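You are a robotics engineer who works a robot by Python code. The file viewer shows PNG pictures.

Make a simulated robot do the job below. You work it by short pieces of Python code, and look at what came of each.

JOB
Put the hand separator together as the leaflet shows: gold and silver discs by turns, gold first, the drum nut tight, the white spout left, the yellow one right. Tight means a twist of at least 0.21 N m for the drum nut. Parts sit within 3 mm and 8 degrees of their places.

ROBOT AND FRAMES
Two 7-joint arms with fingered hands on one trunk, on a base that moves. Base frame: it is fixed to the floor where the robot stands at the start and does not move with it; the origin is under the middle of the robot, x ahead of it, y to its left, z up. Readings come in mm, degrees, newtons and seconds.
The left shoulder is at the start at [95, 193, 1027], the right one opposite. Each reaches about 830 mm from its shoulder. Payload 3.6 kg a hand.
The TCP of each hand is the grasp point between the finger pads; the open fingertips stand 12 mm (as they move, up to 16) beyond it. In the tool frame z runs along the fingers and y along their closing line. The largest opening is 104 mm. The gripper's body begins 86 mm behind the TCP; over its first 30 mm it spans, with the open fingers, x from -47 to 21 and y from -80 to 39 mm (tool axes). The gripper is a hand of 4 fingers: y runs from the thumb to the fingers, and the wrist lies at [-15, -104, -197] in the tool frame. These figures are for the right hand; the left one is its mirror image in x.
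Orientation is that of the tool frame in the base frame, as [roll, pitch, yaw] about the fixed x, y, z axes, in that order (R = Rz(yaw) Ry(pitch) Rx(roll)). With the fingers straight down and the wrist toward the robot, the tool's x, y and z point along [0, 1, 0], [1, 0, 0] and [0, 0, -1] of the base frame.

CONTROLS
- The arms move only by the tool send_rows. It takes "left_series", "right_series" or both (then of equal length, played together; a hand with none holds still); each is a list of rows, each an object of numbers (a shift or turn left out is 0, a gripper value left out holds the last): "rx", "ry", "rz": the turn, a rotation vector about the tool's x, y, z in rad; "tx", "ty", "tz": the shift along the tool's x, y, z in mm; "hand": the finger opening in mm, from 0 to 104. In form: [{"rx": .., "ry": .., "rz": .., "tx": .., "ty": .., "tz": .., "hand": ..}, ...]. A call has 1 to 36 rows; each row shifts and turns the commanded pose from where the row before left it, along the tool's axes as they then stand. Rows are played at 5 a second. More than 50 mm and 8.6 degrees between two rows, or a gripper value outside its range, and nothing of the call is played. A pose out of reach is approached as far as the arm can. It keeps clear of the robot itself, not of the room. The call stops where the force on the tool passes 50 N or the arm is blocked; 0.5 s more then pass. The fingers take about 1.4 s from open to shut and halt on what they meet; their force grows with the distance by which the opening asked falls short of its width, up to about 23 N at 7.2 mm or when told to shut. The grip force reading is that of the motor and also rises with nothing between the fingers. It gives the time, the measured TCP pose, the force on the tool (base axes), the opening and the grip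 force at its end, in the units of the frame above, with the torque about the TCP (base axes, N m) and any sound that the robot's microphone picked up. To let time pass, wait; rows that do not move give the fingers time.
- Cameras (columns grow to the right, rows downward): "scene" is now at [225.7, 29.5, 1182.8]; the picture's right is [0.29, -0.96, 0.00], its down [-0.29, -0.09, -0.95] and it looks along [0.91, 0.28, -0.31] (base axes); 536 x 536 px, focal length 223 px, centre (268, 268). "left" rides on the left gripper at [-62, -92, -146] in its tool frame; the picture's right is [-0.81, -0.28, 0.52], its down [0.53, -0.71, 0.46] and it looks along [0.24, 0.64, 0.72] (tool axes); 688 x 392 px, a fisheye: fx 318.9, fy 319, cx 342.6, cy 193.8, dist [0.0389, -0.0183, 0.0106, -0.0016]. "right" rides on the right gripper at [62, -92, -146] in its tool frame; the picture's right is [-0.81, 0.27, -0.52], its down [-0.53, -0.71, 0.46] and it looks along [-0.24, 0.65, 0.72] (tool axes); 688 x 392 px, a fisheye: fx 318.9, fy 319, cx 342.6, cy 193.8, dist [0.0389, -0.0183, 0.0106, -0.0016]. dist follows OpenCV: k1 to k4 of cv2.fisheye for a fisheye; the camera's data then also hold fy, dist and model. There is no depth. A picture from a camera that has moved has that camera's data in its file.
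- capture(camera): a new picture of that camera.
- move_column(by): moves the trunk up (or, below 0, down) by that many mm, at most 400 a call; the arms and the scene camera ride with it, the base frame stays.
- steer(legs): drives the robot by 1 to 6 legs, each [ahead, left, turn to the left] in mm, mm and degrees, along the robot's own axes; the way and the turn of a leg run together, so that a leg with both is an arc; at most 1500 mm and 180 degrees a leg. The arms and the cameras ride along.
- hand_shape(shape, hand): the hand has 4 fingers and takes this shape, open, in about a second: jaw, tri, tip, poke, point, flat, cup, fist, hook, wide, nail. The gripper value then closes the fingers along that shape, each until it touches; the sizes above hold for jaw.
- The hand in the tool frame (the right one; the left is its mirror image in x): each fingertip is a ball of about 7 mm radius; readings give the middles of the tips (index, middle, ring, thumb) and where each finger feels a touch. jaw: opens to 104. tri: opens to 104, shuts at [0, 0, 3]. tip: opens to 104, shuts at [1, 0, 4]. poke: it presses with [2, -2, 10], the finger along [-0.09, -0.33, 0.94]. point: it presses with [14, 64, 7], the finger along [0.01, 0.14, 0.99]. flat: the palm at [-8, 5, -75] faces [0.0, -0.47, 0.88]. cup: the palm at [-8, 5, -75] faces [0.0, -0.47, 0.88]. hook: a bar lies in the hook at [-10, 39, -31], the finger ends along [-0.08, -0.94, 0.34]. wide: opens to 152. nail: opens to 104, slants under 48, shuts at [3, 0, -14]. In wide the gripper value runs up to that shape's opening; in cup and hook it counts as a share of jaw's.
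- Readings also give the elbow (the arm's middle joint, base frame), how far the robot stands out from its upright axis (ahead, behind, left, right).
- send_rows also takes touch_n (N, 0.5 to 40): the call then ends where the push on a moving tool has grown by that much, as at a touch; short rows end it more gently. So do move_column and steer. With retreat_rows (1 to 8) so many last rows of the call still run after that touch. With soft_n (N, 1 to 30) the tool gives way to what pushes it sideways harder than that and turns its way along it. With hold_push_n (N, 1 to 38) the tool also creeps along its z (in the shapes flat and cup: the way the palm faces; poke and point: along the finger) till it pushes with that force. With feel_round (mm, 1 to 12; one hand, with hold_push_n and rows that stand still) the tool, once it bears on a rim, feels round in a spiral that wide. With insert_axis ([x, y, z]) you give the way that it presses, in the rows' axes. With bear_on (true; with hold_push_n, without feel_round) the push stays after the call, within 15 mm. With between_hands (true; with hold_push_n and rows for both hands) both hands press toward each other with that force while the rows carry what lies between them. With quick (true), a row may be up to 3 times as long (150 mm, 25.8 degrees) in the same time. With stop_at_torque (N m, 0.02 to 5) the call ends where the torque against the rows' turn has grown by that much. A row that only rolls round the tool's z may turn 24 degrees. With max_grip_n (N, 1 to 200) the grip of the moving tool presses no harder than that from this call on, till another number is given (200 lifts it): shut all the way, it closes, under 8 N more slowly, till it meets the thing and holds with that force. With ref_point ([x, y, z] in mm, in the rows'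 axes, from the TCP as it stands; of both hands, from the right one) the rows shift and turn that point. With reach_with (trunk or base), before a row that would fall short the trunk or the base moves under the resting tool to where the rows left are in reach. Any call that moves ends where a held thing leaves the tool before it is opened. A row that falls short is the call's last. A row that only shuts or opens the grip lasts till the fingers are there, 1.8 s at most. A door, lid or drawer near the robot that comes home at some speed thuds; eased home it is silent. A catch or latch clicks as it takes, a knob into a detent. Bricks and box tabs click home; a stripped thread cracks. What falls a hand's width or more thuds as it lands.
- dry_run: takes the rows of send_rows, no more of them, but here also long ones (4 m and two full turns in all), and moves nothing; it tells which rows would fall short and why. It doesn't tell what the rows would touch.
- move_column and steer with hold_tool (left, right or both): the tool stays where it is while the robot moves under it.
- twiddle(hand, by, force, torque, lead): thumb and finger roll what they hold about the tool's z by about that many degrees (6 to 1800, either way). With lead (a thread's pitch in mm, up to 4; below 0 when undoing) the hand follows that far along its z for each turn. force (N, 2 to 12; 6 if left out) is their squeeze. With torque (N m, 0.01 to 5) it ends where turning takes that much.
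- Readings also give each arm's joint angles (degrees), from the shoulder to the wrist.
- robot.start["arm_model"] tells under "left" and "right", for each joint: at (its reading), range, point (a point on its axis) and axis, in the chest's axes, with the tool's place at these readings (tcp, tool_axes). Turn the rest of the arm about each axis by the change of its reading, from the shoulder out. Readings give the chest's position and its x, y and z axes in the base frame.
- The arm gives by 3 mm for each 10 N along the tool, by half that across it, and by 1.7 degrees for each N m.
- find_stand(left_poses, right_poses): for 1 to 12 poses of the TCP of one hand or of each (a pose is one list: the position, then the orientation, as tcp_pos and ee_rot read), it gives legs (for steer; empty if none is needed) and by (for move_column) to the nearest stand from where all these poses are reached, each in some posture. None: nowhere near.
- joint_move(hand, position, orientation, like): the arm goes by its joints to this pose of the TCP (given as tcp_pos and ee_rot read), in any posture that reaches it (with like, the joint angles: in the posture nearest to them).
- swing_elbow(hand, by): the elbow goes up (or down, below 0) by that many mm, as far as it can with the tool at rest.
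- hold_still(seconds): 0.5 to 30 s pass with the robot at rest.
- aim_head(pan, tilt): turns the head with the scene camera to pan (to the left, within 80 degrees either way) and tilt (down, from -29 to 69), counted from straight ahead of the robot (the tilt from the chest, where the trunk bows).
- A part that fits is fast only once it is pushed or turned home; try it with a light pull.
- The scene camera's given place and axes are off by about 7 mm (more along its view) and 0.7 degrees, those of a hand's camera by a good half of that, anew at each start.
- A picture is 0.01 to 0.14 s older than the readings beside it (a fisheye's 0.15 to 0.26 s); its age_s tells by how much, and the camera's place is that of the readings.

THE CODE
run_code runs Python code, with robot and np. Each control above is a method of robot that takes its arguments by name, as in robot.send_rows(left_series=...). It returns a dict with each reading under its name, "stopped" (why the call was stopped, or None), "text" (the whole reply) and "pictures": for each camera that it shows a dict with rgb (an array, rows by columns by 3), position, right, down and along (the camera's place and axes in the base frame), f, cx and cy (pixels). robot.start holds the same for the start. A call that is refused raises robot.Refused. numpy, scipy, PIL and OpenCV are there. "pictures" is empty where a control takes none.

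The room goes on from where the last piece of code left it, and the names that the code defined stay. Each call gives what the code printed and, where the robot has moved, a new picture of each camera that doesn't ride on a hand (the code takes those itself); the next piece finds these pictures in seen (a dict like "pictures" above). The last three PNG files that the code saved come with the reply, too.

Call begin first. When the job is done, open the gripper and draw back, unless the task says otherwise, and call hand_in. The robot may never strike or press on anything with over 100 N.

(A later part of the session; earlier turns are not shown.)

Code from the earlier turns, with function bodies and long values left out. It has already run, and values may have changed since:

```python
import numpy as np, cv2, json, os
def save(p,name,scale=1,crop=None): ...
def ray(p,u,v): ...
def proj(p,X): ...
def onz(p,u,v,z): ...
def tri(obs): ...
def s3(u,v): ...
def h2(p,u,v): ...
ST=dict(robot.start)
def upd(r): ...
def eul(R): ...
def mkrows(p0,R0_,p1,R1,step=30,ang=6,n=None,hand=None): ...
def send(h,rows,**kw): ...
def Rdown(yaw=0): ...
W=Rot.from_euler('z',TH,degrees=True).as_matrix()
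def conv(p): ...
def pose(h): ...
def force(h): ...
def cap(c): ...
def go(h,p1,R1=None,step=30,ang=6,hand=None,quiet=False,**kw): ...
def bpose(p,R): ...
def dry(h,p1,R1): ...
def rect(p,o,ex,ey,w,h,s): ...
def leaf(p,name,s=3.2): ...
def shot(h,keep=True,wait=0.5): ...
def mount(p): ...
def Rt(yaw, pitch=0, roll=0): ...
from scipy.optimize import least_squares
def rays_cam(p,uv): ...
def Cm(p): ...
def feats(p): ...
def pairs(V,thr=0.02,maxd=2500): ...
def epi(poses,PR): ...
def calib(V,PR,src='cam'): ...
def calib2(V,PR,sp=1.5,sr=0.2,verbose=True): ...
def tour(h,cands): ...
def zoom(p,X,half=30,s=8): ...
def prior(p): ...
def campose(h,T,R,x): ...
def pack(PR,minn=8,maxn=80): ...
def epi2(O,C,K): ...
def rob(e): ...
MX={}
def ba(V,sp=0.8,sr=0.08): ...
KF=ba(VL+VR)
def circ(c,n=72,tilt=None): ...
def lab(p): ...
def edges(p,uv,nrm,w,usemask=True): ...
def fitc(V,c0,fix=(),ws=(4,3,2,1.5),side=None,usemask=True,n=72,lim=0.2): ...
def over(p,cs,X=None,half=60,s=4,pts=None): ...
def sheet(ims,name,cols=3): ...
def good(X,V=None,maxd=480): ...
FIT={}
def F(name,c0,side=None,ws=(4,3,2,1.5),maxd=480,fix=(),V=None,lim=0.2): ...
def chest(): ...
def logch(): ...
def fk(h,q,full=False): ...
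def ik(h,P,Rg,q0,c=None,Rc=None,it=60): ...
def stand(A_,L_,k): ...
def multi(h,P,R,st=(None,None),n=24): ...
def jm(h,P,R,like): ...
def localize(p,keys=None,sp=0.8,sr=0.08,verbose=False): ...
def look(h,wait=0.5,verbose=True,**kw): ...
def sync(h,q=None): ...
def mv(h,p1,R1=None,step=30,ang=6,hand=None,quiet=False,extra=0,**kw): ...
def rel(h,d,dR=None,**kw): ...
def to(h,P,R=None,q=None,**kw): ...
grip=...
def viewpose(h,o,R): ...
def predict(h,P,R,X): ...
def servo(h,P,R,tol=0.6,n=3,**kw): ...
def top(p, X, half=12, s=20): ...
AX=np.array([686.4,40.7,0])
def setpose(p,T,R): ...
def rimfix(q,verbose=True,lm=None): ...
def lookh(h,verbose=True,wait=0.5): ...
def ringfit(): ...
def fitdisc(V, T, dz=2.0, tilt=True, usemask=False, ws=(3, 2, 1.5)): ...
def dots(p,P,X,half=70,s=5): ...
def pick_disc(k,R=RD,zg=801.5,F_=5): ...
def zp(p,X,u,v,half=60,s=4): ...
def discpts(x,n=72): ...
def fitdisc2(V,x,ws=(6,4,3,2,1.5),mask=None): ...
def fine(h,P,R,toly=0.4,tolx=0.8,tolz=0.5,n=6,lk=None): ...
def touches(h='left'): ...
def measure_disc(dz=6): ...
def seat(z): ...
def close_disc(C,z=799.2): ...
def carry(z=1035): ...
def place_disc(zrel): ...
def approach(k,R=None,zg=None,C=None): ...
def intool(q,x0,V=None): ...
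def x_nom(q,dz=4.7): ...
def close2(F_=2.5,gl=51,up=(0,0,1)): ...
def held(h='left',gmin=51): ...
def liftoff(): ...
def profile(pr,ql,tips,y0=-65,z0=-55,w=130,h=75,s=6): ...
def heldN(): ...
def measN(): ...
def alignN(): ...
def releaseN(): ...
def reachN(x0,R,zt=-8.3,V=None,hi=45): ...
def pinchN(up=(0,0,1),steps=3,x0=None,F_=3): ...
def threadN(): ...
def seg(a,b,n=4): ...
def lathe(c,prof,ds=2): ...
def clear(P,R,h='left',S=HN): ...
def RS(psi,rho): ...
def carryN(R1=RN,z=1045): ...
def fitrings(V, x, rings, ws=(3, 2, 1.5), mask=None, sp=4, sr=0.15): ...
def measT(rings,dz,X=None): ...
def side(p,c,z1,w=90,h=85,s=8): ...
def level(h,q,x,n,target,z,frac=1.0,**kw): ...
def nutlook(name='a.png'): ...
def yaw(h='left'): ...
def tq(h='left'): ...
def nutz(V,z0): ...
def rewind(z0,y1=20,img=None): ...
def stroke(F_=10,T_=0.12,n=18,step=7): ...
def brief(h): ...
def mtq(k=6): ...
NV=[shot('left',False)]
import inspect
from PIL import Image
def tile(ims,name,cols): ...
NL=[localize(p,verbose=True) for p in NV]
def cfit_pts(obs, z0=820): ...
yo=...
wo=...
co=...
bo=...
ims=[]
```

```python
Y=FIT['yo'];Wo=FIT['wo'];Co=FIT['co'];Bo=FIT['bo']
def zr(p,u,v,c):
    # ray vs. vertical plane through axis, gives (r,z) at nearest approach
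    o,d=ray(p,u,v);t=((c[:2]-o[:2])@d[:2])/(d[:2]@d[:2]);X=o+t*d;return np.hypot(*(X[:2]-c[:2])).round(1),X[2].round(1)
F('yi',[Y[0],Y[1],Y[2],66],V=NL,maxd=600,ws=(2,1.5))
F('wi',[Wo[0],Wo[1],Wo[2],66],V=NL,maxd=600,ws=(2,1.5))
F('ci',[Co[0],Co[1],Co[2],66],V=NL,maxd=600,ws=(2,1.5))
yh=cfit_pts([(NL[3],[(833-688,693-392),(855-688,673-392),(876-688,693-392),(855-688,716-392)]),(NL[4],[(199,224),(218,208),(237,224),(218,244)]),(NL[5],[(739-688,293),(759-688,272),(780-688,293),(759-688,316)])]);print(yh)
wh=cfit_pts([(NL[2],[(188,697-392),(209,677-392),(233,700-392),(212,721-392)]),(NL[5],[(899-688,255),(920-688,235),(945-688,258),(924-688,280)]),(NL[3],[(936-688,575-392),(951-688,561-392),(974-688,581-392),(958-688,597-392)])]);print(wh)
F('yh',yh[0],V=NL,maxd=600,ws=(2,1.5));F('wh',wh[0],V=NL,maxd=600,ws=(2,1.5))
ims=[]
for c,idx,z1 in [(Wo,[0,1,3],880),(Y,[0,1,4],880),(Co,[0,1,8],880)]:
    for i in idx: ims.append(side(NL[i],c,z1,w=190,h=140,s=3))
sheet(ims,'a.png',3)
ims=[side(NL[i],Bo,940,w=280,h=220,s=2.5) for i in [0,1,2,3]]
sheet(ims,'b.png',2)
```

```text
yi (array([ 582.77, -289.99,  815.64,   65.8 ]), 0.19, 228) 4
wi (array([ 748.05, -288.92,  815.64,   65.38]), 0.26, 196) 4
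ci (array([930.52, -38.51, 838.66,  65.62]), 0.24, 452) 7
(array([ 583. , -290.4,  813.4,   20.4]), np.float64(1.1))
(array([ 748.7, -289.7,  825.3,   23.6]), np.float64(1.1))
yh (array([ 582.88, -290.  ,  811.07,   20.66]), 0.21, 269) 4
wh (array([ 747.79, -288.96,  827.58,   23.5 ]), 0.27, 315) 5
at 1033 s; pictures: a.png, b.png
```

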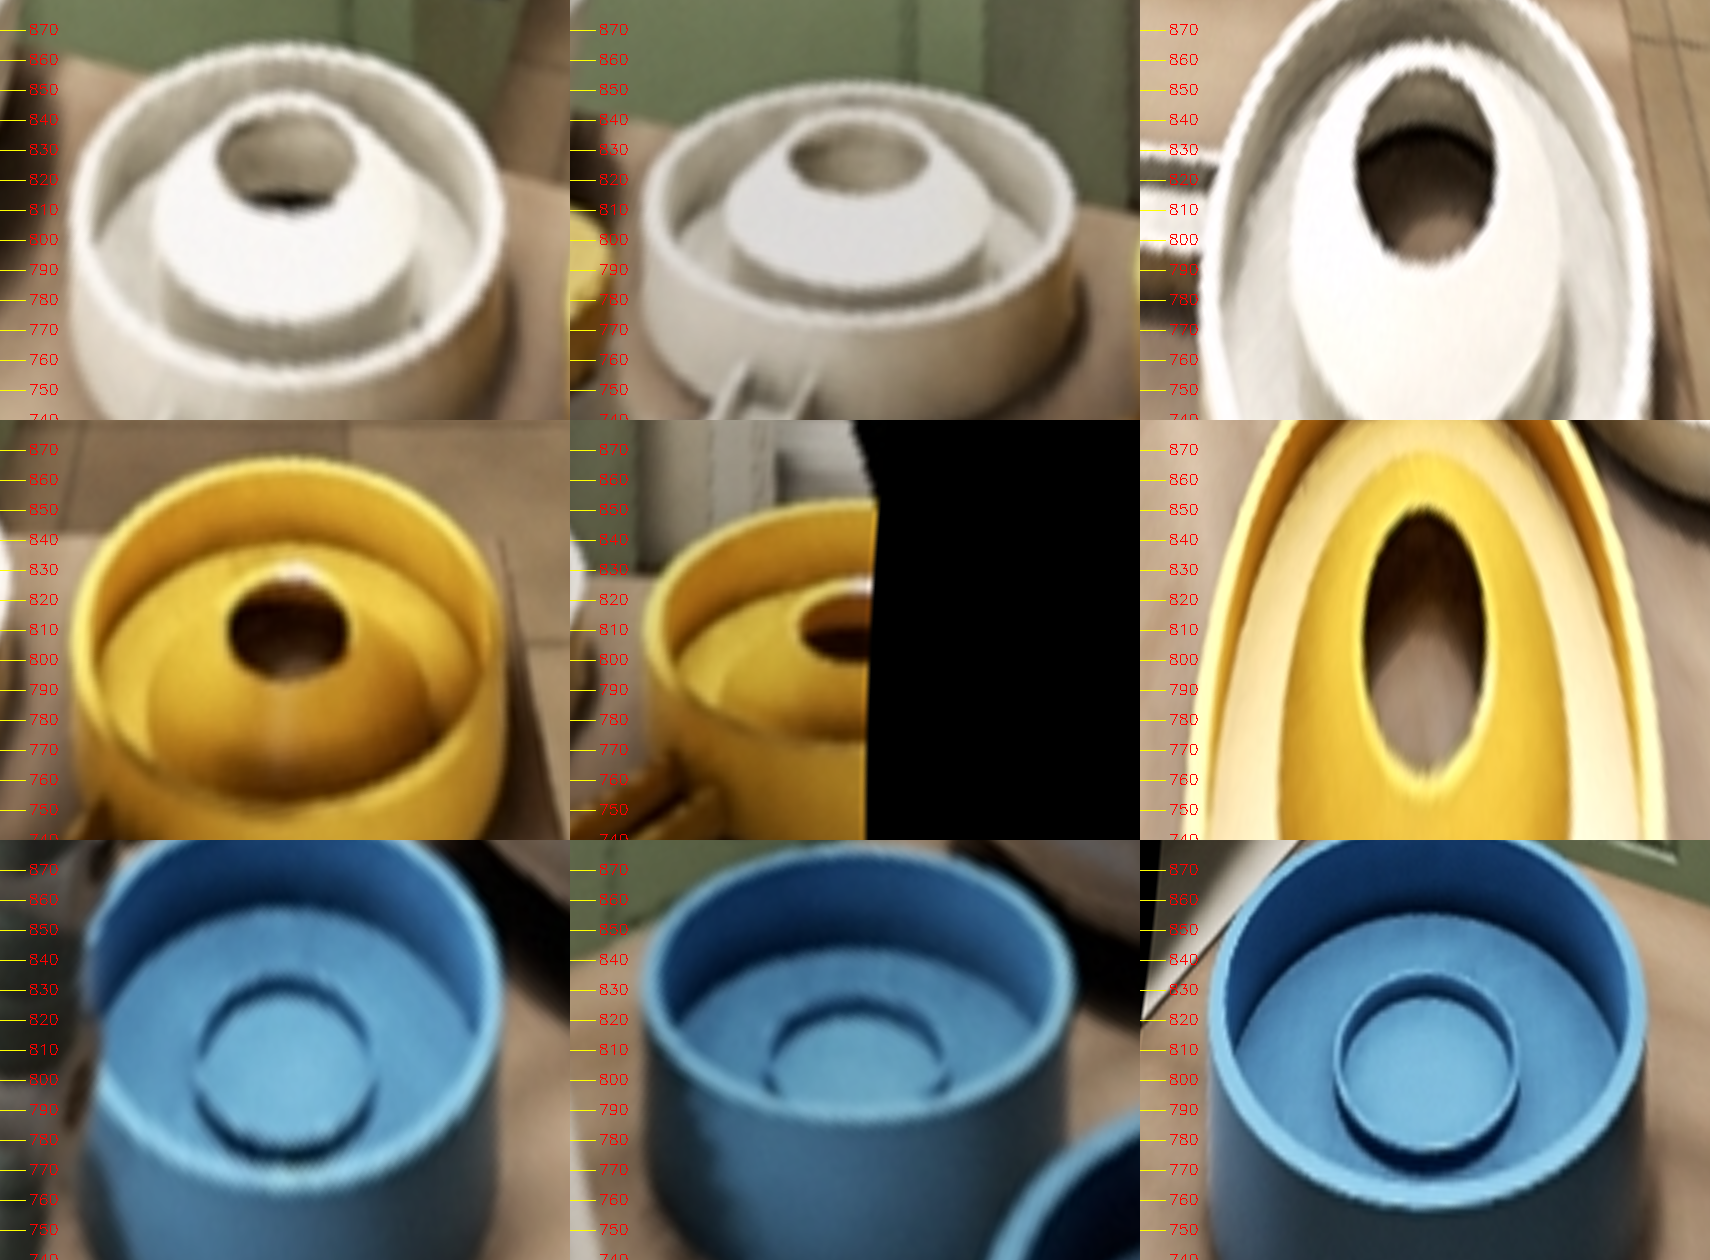

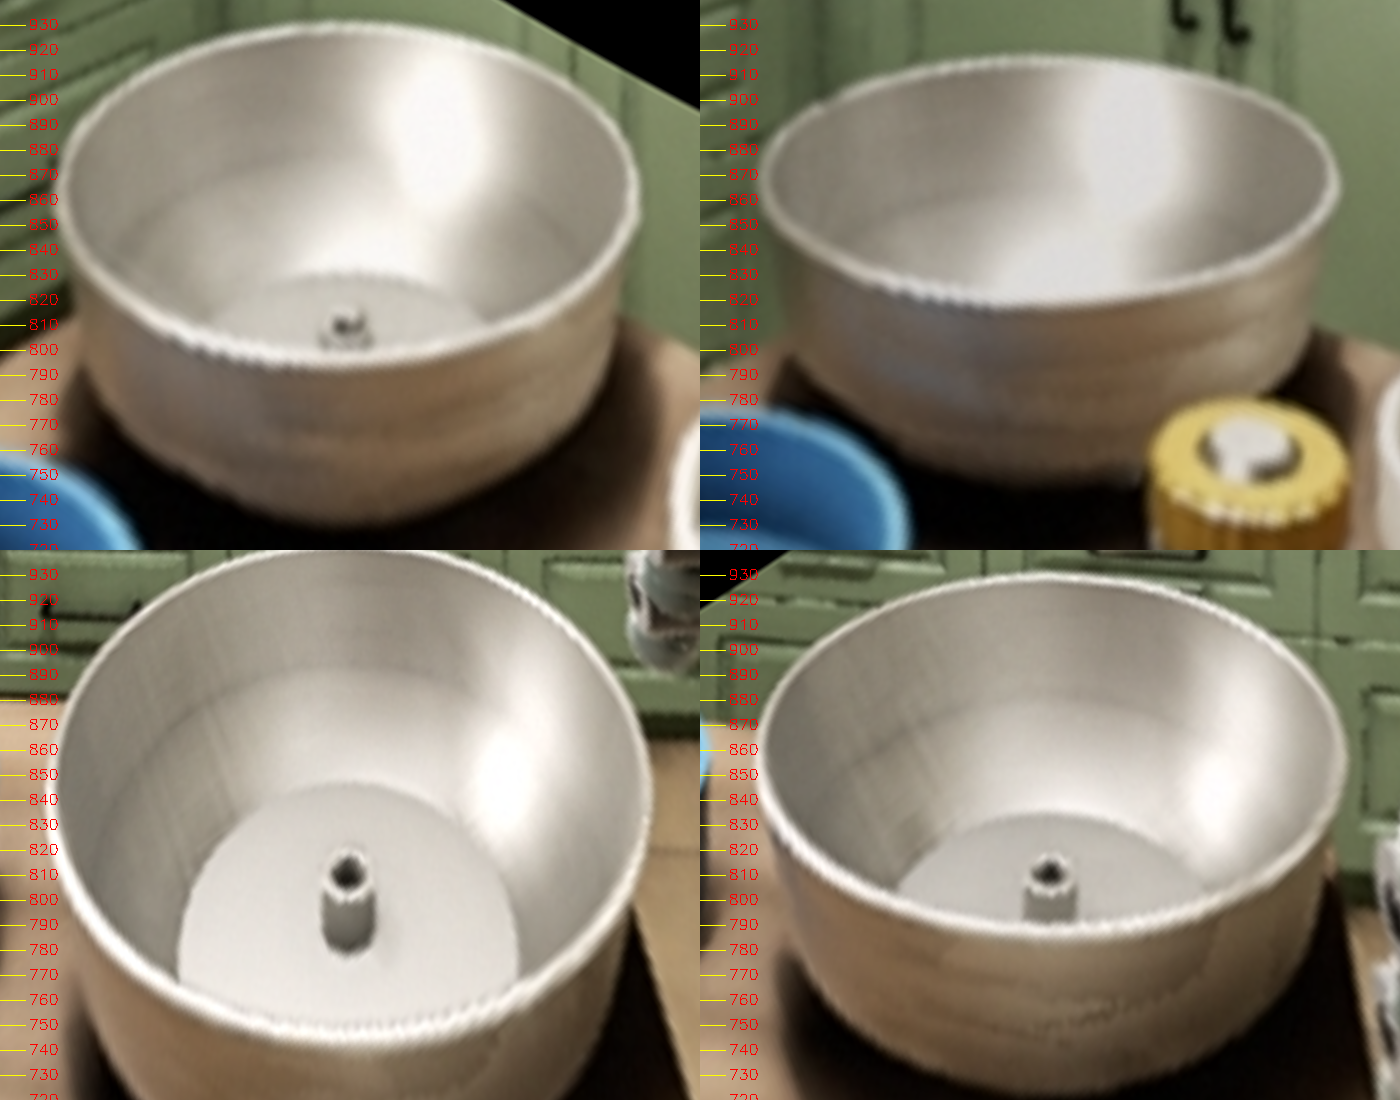

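```python
KF+=NL
ims=[]
for c,idx in [(Wo,[3,5,8]),(Y,[3,4,5])]:
    for i in idx:
        ims.append(rect(NL[i],[c[0]+130,c[1]+200,795],[0,-1,0],[-1,0,0],290,220,2))
sheet(ims,'a.png',3)
```

```text
at 1033 s; pictures: a.png
```

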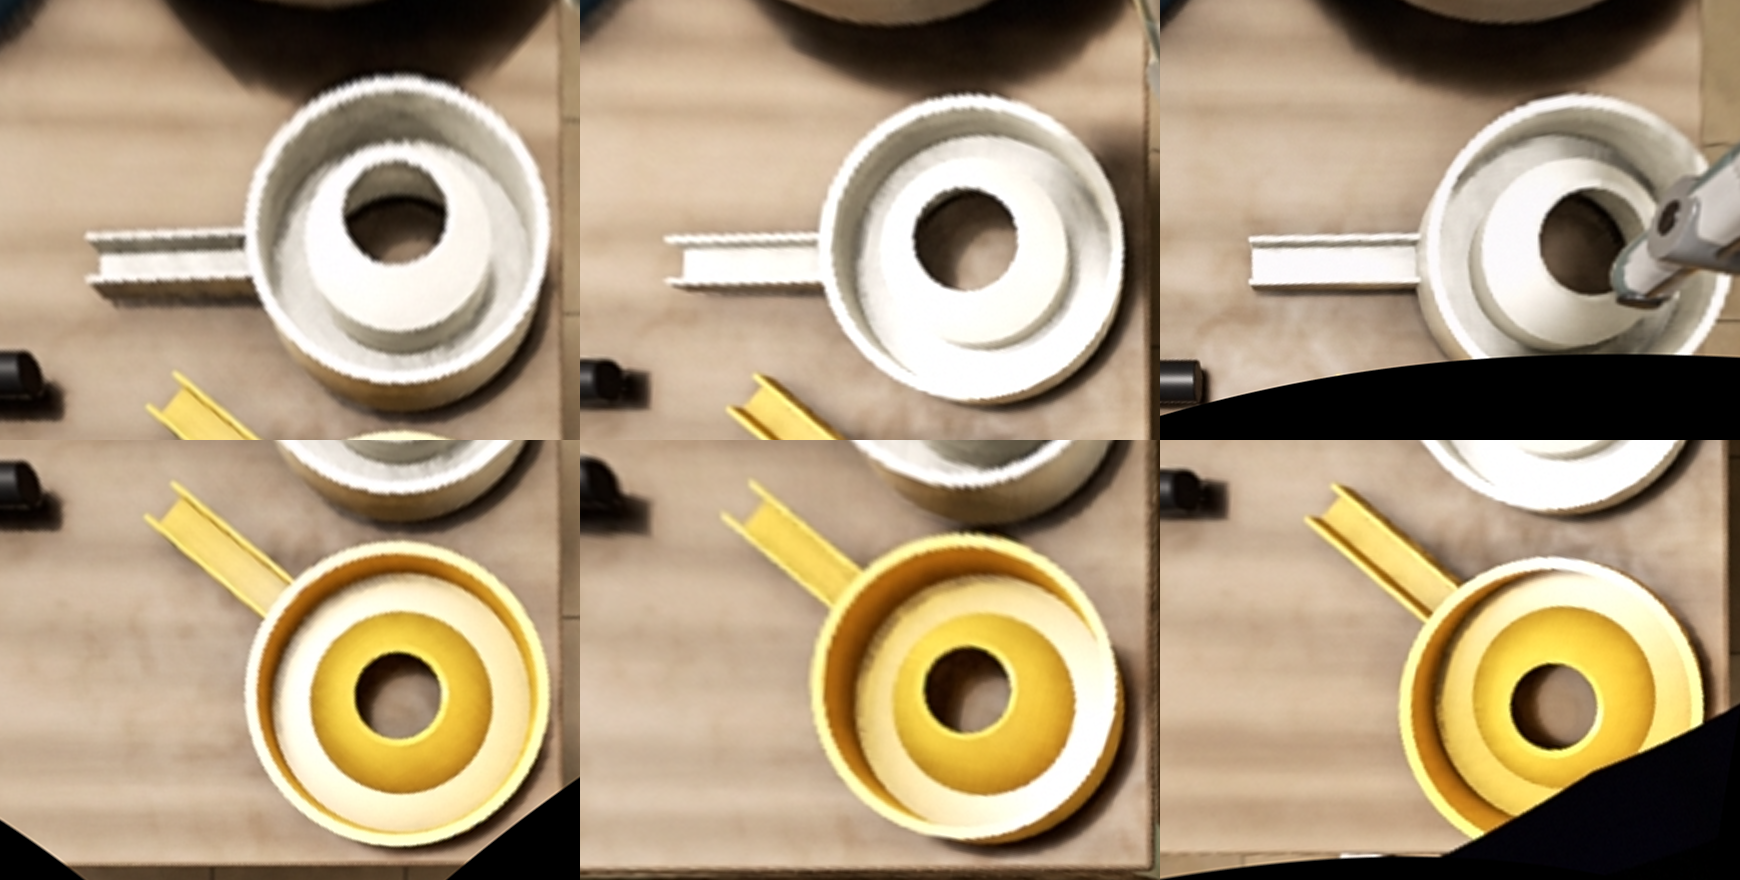

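```python
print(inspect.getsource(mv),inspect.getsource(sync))
def tipsT(h):
    p,R=pose(h); X=np.array(ST[h+'_fingertips'],float)@W
    return ((X-p)@R).round(1)
upd(robot.hand_shape(shape='wide',hand='right'));brief('right');print(ST['text'])
print(tipsT('right'))
for g in [146,140,134,128,152]:
    grip('right',g,2);print(g,ST['right_finger_gap'],tipsT('right').tolist())
```

```text
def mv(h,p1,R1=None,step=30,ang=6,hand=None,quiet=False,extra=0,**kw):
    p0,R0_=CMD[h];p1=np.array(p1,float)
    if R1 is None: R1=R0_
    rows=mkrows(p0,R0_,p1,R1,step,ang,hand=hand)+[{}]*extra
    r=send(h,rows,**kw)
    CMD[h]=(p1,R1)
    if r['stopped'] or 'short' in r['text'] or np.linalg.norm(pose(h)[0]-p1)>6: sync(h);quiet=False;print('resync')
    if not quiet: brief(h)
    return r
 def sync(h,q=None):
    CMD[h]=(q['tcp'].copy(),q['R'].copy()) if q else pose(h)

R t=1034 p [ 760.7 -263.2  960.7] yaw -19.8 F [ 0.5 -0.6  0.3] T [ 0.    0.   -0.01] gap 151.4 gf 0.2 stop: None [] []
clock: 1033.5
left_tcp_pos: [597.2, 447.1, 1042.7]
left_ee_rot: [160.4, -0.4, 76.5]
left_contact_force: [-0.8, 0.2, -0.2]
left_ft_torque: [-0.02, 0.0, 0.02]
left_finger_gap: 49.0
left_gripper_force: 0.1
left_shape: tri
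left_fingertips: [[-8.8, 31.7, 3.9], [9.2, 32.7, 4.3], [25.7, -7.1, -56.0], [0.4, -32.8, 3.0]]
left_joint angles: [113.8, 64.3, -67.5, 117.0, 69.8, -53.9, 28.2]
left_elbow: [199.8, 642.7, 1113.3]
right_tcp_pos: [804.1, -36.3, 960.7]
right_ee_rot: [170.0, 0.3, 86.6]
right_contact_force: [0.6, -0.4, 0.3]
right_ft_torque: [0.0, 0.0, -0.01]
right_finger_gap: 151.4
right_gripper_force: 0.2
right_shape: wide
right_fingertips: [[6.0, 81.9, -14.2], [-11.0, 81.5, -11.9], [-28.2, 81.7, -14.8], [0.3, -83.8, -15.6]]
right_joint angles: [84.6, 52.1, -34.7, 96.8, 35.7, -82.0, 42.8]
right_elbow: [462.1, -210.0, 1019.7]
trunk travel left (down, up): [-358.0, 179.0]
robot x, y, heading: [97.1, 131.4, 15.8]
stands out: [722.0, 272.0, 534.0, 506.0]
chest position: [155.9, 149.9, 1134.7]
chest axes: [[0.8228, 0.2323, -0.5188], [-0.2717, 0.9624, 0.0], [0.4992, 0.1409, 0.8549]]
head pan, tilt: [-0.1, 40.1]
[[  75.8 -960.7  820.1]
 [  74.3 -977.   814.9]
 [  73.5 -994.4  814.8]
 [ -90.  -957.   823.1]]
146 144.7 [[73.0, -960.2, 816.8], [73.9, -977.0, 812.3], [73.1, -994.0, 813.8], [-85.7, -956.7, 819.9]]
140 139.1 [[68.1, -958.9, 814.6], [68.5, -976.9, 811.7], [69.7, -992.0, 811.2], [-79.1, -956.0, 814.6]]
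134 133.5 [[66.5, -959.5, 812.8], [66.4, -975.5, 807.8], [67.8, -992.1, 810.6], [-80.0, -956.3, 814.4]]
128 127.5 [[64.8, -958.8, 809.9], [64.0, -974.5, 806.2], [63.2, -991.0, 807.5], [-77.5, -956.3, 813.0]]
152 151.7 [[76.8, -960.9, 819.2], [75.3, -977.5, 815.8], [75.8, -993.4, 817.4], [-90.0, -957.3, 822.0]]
at 1039 s; pictures: scene
```

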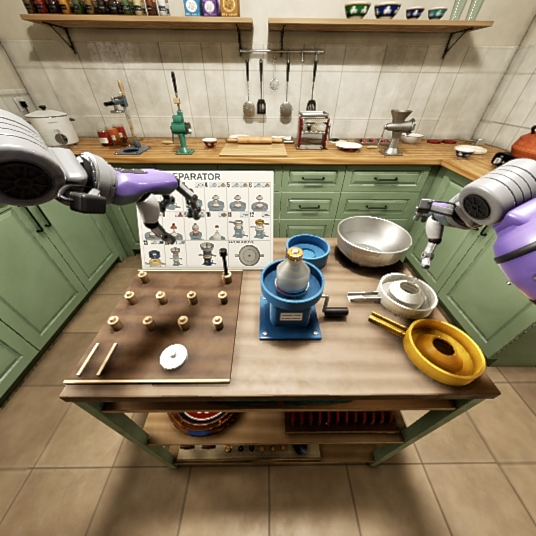

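```python
for g in [146,140,134,152]:
    grip('right',g,2);print(g,ST['right_finger_gap'],ST['right_fingertips'])
to('right',(740,-230,960),Rt(10,0),quiet=False)
to('left',(690,120,1080),Rt(-30,0,-25))
ql=look('left');qr=look('right')
T,R=qr['tcp'],qr['R']
# view of the right hand in its y-z plane
im=rect(ql,T-110*R[:,1]-170*R[:,2],R[:,1],R[:,2],220,200,4).copy()
def mk(im,y,z,s=4,y0=-110,z0=-170,c=(255,0,0)): cv2.drawMarker(im,(int((y-y0)*s),int((z-z0)*s)),c,cv2.MARKER_CROSS,12,1)
for t in qr['tips']: mk(im,t[1],t[2])
Image.fromarray(im).save('a.png');tile([ql['rgb'],qr['rgb']],'b.png',2)
```

```text
146 145.3 [[6.5, 79.2, -11.2], [-10.6, 80.4, -9.8], [-26.2, 80.9, -14.4], [0.0, -78.9, -10.8]]
140 139.0 [[6.3, 75.2, -9.0], [-11.1, 78.0, -8.4], [-26.4, 78.1, -11.9], [0.1, -76.3, -9.3]]
134 133.8 [[6.0, 73.5, -7.0], [-10.8, 74.4, -6.2], [-27.2, 74.8, -9.6], [-0.5, -73.5, -6.7]]
152 151.2 [[6.1, 82.8, -14.2], [-11.4, 82.8, -12.8], [-27.0, 83.5, -16.6], [0.2, -83.5, -15.5]]
R t=1045 p [ 739.4 -228.3  959.1] yaw 10.1 F [0.4 0.4 0.3] T [-0.01  0.   -0.07] gap 151.2 gf 0.0 stop: None [] []
L t=1047 p [ 688.8  119.3 1077.8] yaw -30.0 F [ 1.   0.8 -0.3] T [-0.01  0.01  0.  ] gap 49.0 gf 0.1 stop: None [] []
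loc [ 689.19  119.54 1076.87] z [-0.21 -0.37 -0.91] corr [ 0.31  0.2  -1.2   0.08  0.03 -0.02] n 506 med 0.25 sd [0.26 0.2  0.41]
loc [ 740.44 -227.42  958.99] z [-0.  0. -1.] corr [0.64 1.   0.13 0.   0.04 0.06] n 1323 med 0.20 sd [0.08 0.07 0.06]
at 1048 s; pictures: scene, a.png, b.png
```

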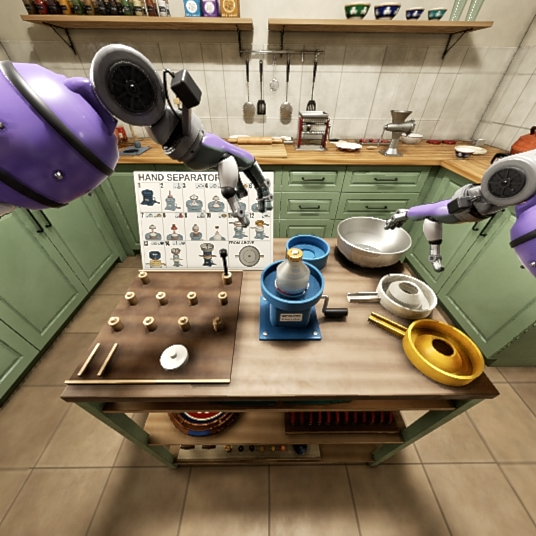

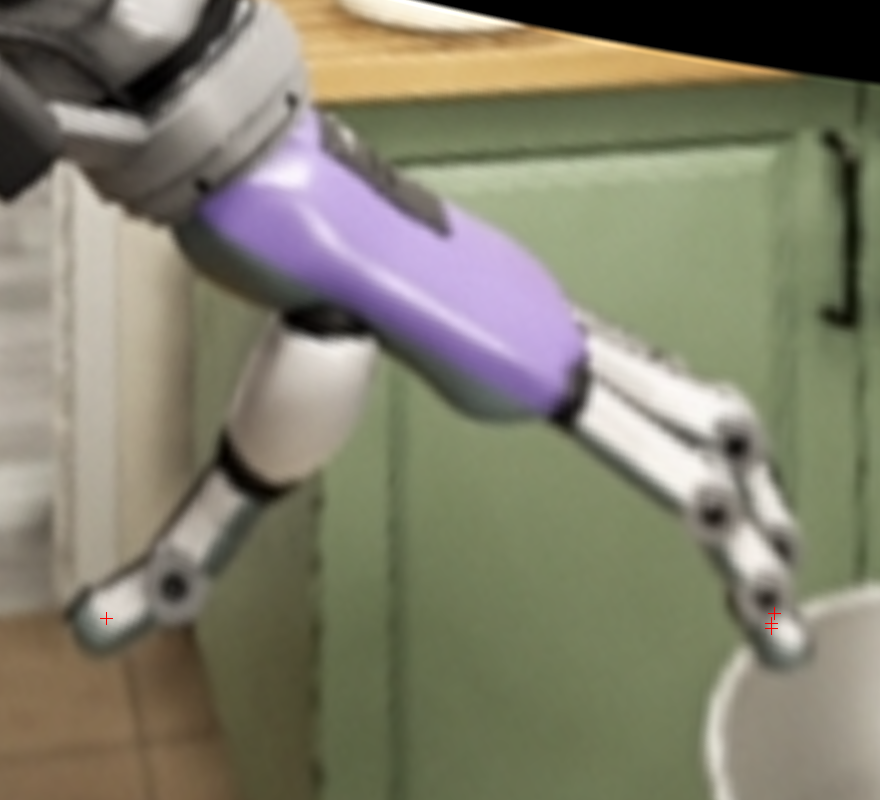

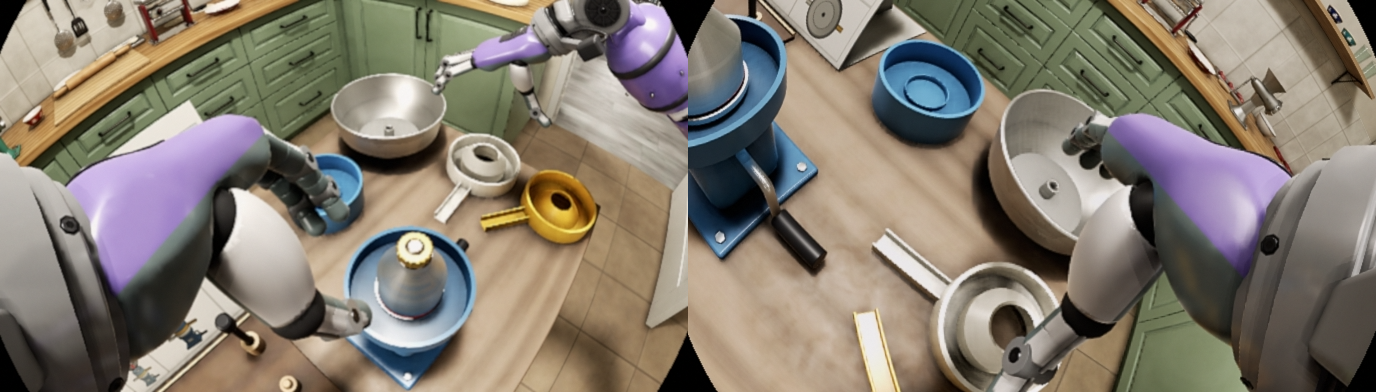

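```python
def handview(ql,T,R,tips,s=4):
    im=rect(ql,T-80*R[:,1]-110*R[:,2],R[:,1],R[:,2],160,140,s).copy()
    for t in tips: cv2.drawMarker(im,(int((t[1]+80)*s),int((t[2]+110)*s)),(255,0,0),cv2.MARKER_CROSS,12,1)
    for y in range(-80,81,10): cv2.line(im,(int((y+80)*s),0),(int((y+80)*s),10 if y else 30),(255,255,0),1)
    for z in range(-110,31,10): cv2.line(im,(0,int((z+110)*s)),(10 if z else 30,int((z+110)*s)),(255,255,0),1)
    return im
upd(robot.hand_shape(shape='jaw',hand='right'))
to('right',(720,-130,1060),Rt(-10,0,0),hand=30)
ims=[]
for sh in ['jaw','tri']:
    upd(robot.hand_shape(shape=sh,hand='right'))
    for g in [24,4]:
        grip('right',g,4);ql=look('left',verbose=False);T,R=pose('right');print(sh,g,ST['right_finger_gap'],ST['right_fingertips'])
        ims.append(handview(ql,T,R,ST['right_fingertips']))
sheet(ims,'a.png',2);save(ql,'b.png')
```

```text
R t=1050 p [ 720.8 -133.3 1062.4] yaw -10.0 F [-0.2  0.6 -0.4] T [0.06 0.   0.01] gap 32.7 gf 0.1 stop: None [] []
jaw 24 25.7 [[6.2, 20.3, 3.9], [-10.2, 19.4, 4.2], [-26.5, 19.3, 0.7], [-0.3, -19.7, 4.0]]
jaw 4 3.8 [[6.3, 9.2, 3.7], [-10.4, 8.6, 3.2], [-27.2, 9.1, -0.1], [0.0, -8.9, 3.2]]
tri 24 24.0 [[9.2, 18.9, 4.7], [-8.8, 18.6, 3.0], [-25.0, -6.9, -55.2], [0.0, -20.5, 2.8]]
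tri 4 5.1 [[9.2, 9.4, 3.7], [-8.3, 9.6, 3.7], [-24.4, -6.4, -55.3], [0.7, -10.4, 2.5]]
at 1062 s; pictures: scene, a.png, b.png
```

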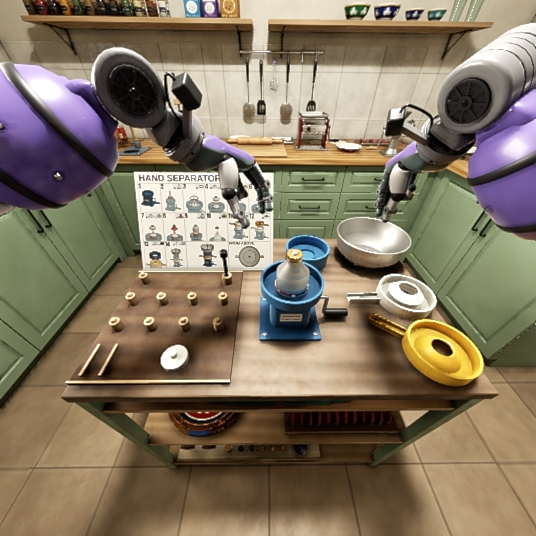

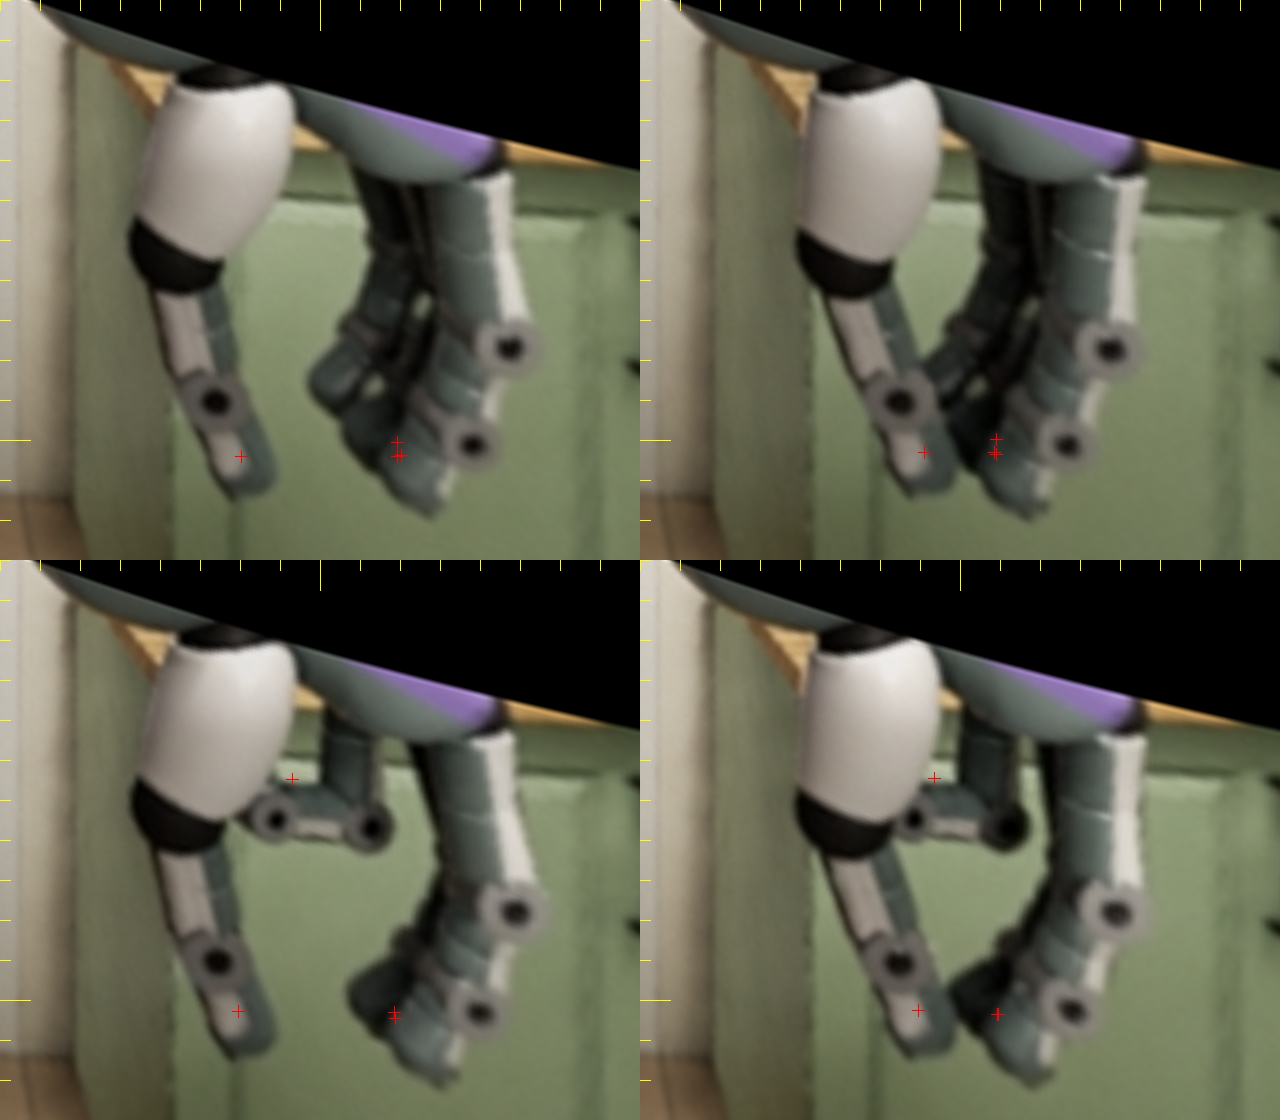

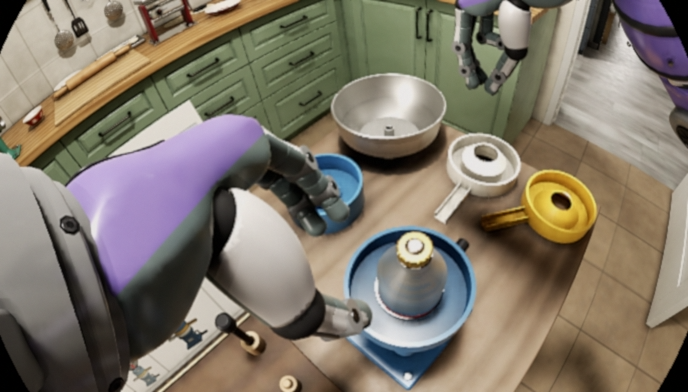

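```python
NL.append(qr);KF.append(qr)
F('wcone',[747.8,-289,808,44],V=NL,maxd=600,ws=(3,2,1.5),side='near',fix=(0,1))
F('wconeb',[747.8,-289,790,44],V=NL,maxd=600,ws=(3,2,1.5),side='near',fix=(0,1,3),lim=0.5)
F('wfloor',[747.8,-289,790,66],V=NL,maxd=600,ws=(3,2,1.5),side='far',fix=(0,1,3),lim=0.5)
F('yfloor',[582.9,-290,790,66],V=NL,maxd=600,ws=(3,2,1.5),side='far',fix=(0,1,3),lim=0.5)
F('ycone',[582.9,-290,790,45],V=NL,maxd=600,ws=(3,2,1.5),fix=(0,1))
F('cfloor',[930.4,-38.6,801,66],V=NL,maxd=600,ws=(3,2,1.5),side='far',fix=(0,1,3),lim=0.5)
F('cring',[930.4,-38.6,807,29],V=NL,maxd=600,ws=(2,1.5),side='far',fix=(0,1))
F('cbot',[930.4,-38.6,786,71],V=NL,maxd=600,ws=(3,2,1.5),side='near',fix=(0,1,3),lim=0.5)
F('wbot',[747.8,-289,786,71],V=NL,maxd=600,ws=(3,2,1.5),side='near',fix=(0,1,3),lim=0.5)
F('ybot',[582.9,-290,786,71],V=NL,maxd=600,ws=(3,2,1.5),side='near',fix=(0,1,3),lim=0.5)
qR=[95,40,-65,100,58,-65,20]
def gp(c,yw,z,r=68.3): # thumb outside, fingers toward the centre
    return np.array([c[0]-r*np.cos(np.radians(yw)),c[1]-r*np.sin(np.radians(yw)),z])
for nm,c,z in [('white',Wo,808),('yellow',Y,808),('cham',Co,825),('AX low',AX,940),('AX hi',AX,1060)]:
    print(nm,[(yw,round(ik('right',gp(c,yw,z),Rt(yw,12),qR)[1])) for yw in range(-60,131,15)])
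```

```text
wcone (array([ 747.8 , -289.  ,  813.33,   44.94]), 0.24, 92) 4
wconeb (array([ 747.8 , -289.  ,  787.27,   44.  ]), 0.25, 57) 4
wfloor (array([ 747.8 , -289.  ,  786.66,   66.  ]), 0.28, 81) 4
yfloor (array([ 582.9, -290. ,  787.1,   66. ]), 0.24, 120) 4
ycone (array([ 582.9 , -290.  ,  788.14,   46.61]), 0.25, 240) 4
cfloor (array([930.4 , -38.6 , 802.28,  66.  ]), 0.25, 242) 9
cring (array([930.4 , -38.6 , 809.47,  28.84]), 0.15, 293) 9
cbot (array([930.4 , -38.6 , 784.59,  71.  ]), 0.22, 76) 8
wbot (array([ 747.8 , -289.  ,  784.94,   71.  ]), 0.25, 45) 4
ybot (array([ 582.9 , -290.  ,  787.25,   71.  ]), 0.01, 15) 3
white [(-60, 14), (-45, 26), (-30, 35), (-15, 35), (0, 41), (15, 51), (30, 52), (45, 50), (60, -1), (75, -1), (90, -1), (105, -1), (120, -1)]
yellow [(-60, 3), (-45, 6), (-30, 4), (-15, 7), (0, 14), (15, 24), (30, 23), (45, 11), (60, 17), (75, 31), (90, 14), (105, -1), (120, -1)]
cham [(-60, -1), (-45, -1), (-30, 29), (-15, 39), (0, 47), (15, 51), (30, 49), (45, -1), (60, -1), (75, -1), (90, -1), (105, -1), (120, -1)]
AX low [(-60, 13), (-45, 15), (-30, 16), (-15, 16), (0, 11), (15, 10), (30, 13), (45, 22), (60, 34), (75, 48), (90, 35), (105, 22), (120, 8)]
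AX hi [(-60, 10), (-45, 12), (-30, 14), (-15, 16), (0, 15), (15, 13), (30, 17), (45, 25), (60, 37), (75, 37), (90, 26), (105, 16), (120, -1)]
at 1062 s; pictures: none, as the robot has not moved
```

```python
def wallpose(c,yw,zball,pitch=12,r=69.2):
    R=Rt(yw,pitch);return gp(c,yw,zball,r)-3.5*R[:,2],R
CW=np.array([747.8,-289,816.0]);CY=np.array([582.9,-290,816.0]);CC=np.array([930.4,-38.6,839.0]);CB=np.array([951.4,-252.1,877.5])
P,R=wallpose(CW,45,806.5)
print(P,R.round(2),dry('right',P+[0,0,100],R))
grip('right',14,2,max_grip_n=200)
to('right',P+[0,0,100],R);print(ST['right_joint angles'],W.T@ST['right_elbow'])
q=look('right');to('right',P+[0,0,32],R,q=q,step=15)
q=fine('right',P+[0,0,32],R,n=3)
ql=look('left')
sheet([over(q,[FIT['wo'],FIT['wi'],FIT['wh']],half=190,s=2),over(ql,[FIT['wo'],FIT['wi']],half=95,s=4)],'a.png',2)
print(ST['right_fingertips'],ST['right_finger_gap'])
```

```text
[ 698.35 -338.45  809.92] [[-0.71  0.69  0.15]
 [ 0.71  0.69  0.15]
 [ 0.    0.21 -0.98]] ['every row is in reach', 'right fingertips at the last pose, as now bent (base frame): [[760.0, -111.0, 907.0], [775.0, -120.0, 908.0], [777.0, -152.0, 961.0], [759.0, -132.0, 904.0]]']
R t=1066 p [ 700.3 -337.3  909.8] yaw 44.8 F [-0.3  0.4  1.3] T [-0.   -0.04 -0.01] gap 14.3 gf 0.1 stop: None [] []
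[75.7, 59.5, -19.0, 65.0, 98.6, -77.7, -57.4] [ 337.53 -359.36 1017.4 ]
loc [ 699.6  -337.37  909.63] z [ 0.15  0.15 -0.98] corr [-0.1  -0.06 -0.1   0.05 -0.05  0.07] n 719 med 0.18 sd [0.16 0.24 0.31]
R t=1068 p [ 695.4 -337.1  840.7] yaw 44.8 F [ 0.7 -0.2  0. ] T [-0.03 -0.01  0.03] gap 14.3 gf 0.0 stop: None [] []
  fine 0 err tool [-2.99  1.43 -0.48] ang 0.28 432
  fine 1 err tool [-0.44  1.    0.51] ang 0.41 409
  fine 2 err tool [ 0.38 -0.22  0.21] ang 0.34 419
loc [ 689.01  119.7  1076.7 ] z [-0.21 -0.37 -0.91] corr [-0.1   0.63 -1.33  0.1   0.   -0.02] n 569 med 0.29 sd [0.14 0.2  0.37]
[[9.0, 13.9, 3.9], [-7.8, 13.6, 2.7], [-24.4, -6.4, -55.3], [0.9, -13.8, 2.7]] 14.3
at 1071 s; pictures: scene, a.png
```

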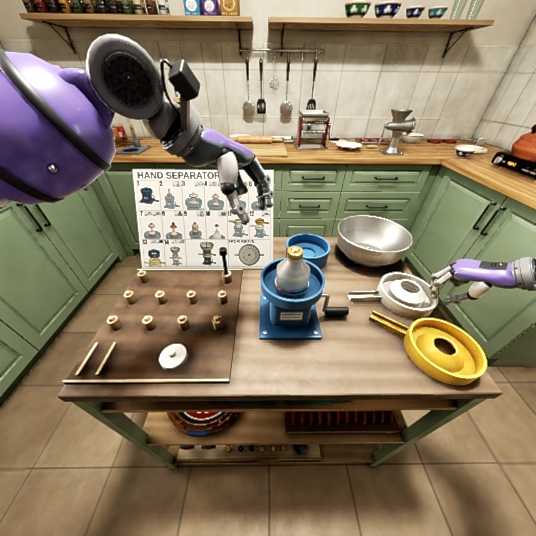

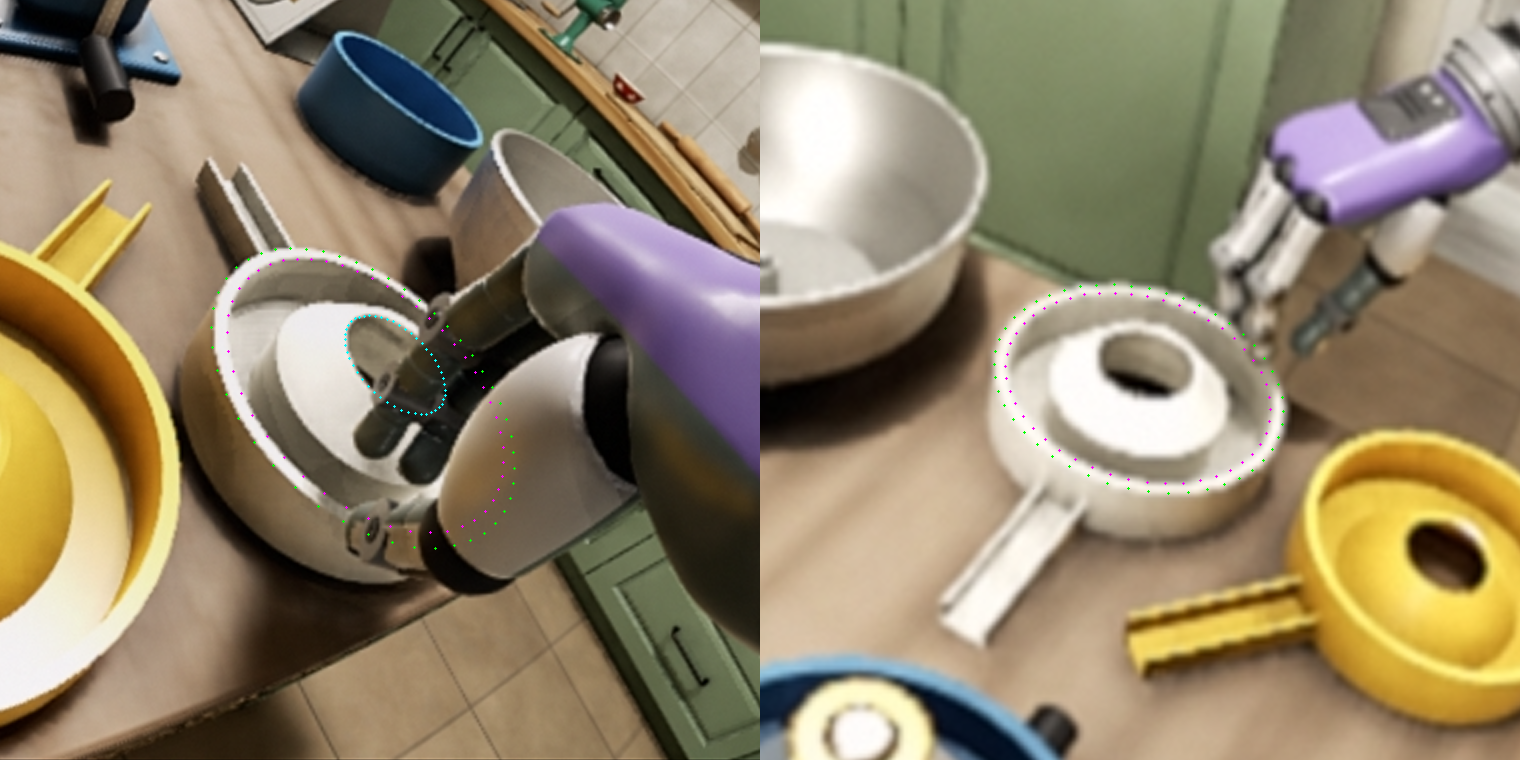

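```python
to('right',P+[0,0,18],R,q=q,step=5,touch_n=4,quiet=True)
q=fine('right',P+[0,0,18],R,n=2,toly=0.6)
to('right',P,R,q=q,step=3,touch_n=3)
q=look('right');print((R.T@(q['tcp']-P)).round(1),touches('right'))
ql=look('left',verbose=False)
sheet([over(q,[FIT['wo'],FIT['wi'],FIT['wh']],half=190,s=2),over(ql,[FIT['wo'],FIT['wi']],half=95,s=4)],'a.png',2)
```

```text
fine 0 err tool [-0.29 -0.74 -0.82] ang 0.30 390
  fine 1 err tool [-1.11 -0.42 -0.72] ang 0.43 406
  fine 2 err tool [ 0.04 -0.48  0.67] ang 0.31 394
R t=1076 p [ 697.5 -340.4  809.8] yaw 44.8 F [ 0.7 -0.   0.1] T [-0.05 -0.02  0.01] gap 14.4 gf 0.0 stop: None ['right_touch: [-, [-6.3, 32.9, 0.7], -, -]'] []
loc [ 698.31 -338.02  809.6 ] z [ 0.15  0.15 -0.98] corr [ 0.8   1.29  0.44  0.02 -0.15 -0.01] n 366 med 0.17 sd [0.25 0.5  0.52]
[0.3 0.2 0.4] ['right_touch: [-, [-8.3, 33.0, 0.9], -, -]']
at 1077 s; pictures: scene, a.png
```

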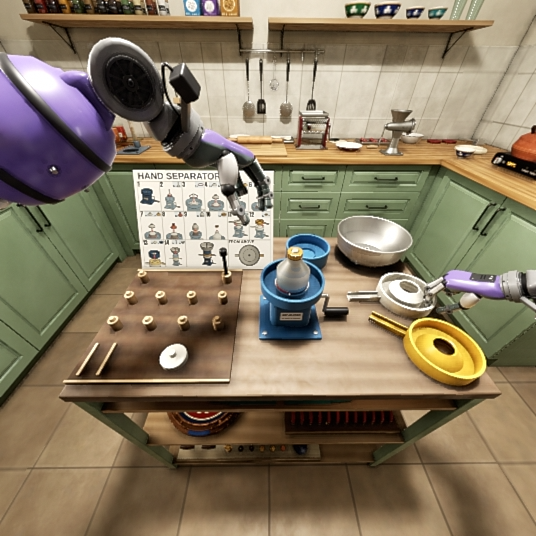

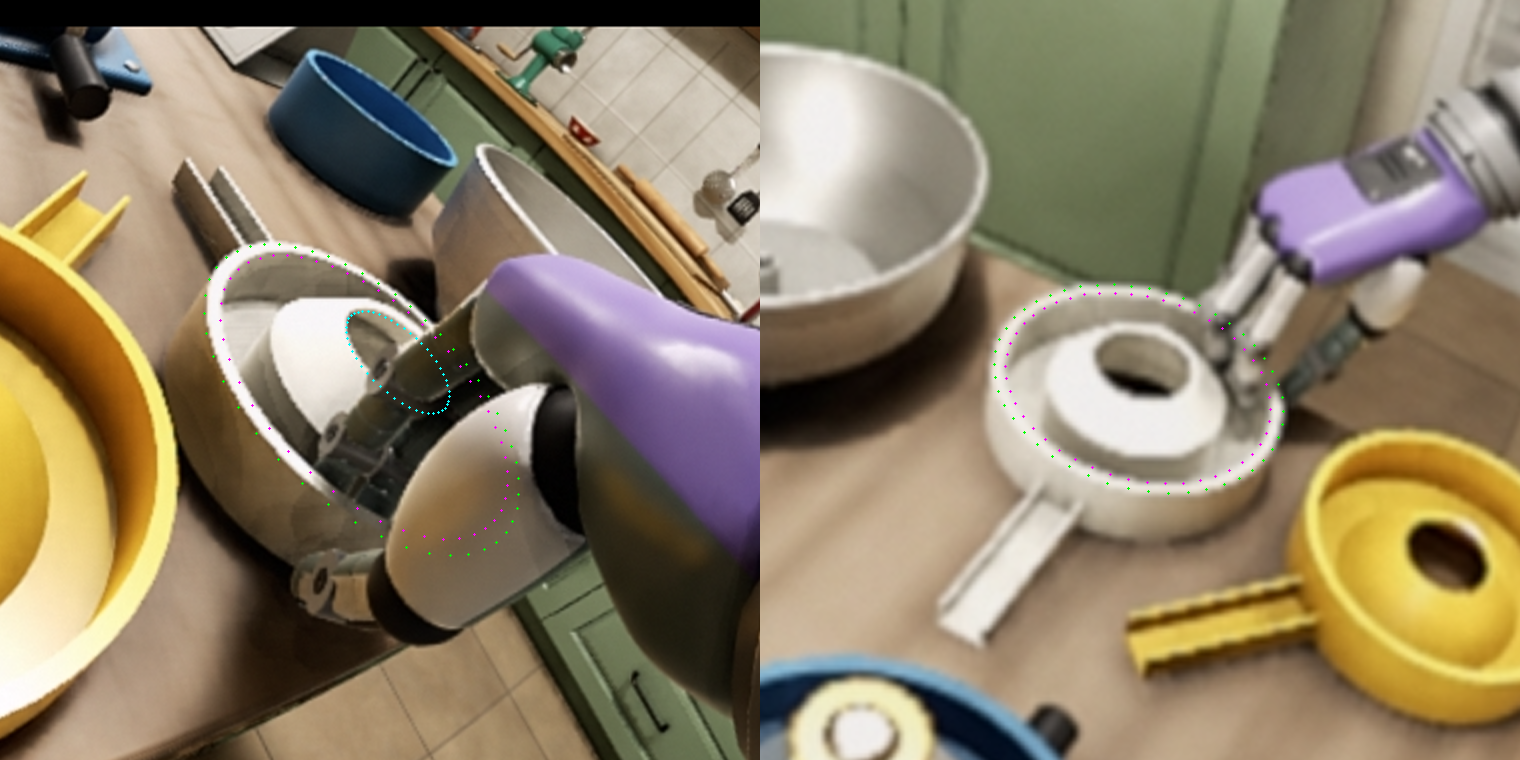

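```python
grip('right',0,4);brief('right');print(ST['right_fingertips'])
q=look('right');ql=look('left',verbose=False)
Image.fromarray(cv2.resize(q['rgb'],None,fx=2,fy=2,interpolation=cv2.INTER_CUBIC)).save('b.png')
rel('right',[0,0,18],step=3,extra=4);print(ST['right_fingertips'])
q2=look('right');ql2=look('left',verbose=False)
sheet([over(q,[FIT['wo']],half=190,s=2),over(ql,[FIT['wo']],half=95,s=4),over(q2,[FIT['wo']+[0,0,18,0]],half=190,s=2),over(ql2,[FIT['wo']+[0,0,18,0]],half=95,s=4)],'a.png',2)
```

```text
R t=1079 p [ 698.5 -338.8  809.5] yaw 44.8 F [ 0.4 -0.2  0.4] T [-0.02 -0.03 -0.04] gap 0.9 gf 23.5 stop: None ['right_mean force: [-0.02, 0.02, 0.22]', 'right_touch: [[7.7, 3.1, 3.1], [-6.6, 2.6, 2.5], -, [0.4, -2.2, 3.1]]'] []
[[7.5, 6.6, 3.3], [-6.1, 6.6, 4.6], [-25.5, -7.8, -62.8], [-0.3, -6.6, 1.3]]
loc [ 698.54 -339.04  809.95] z [ 0.15  0.15 -0.98] corr [ 0.38 -0.41  0.75  0.02 -0.1   0.02] n 310 med 0.15 sd [0.32 0.57 0.53]
R t=1082 p [ 697.8 -339.3  825.7] yaw 44.7 F [ 0.6  0.6 -1.6] T [-0.02  0.06  0.  ] gap 1.6 gf 23.2 stop: None ['right_mean force: [0.12, 0.33, -0.97]', 'right_touch: [[6.7, 4.5, 2.9], [-11.9, 2.0, 3.2], -, [-0.5, -2.1, 4.5]]'] []
[[6.4, 9.1, 3.8], [-11.7, 6.1, 4.1], [-25.0, -3.9, -65.4], [-0.4, -7.7, 2.5]]
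loc [ 698.46 -339.01  826.86] z [ 0.15  0.15 -0.98] corr [ 0.29  0.68  1.2  -0.04 -0.06  0.05] n 395 med 0.16 sd [0.27 0.55 0.56]
at 1083 s; pictures: scene, b.png, a.png
```

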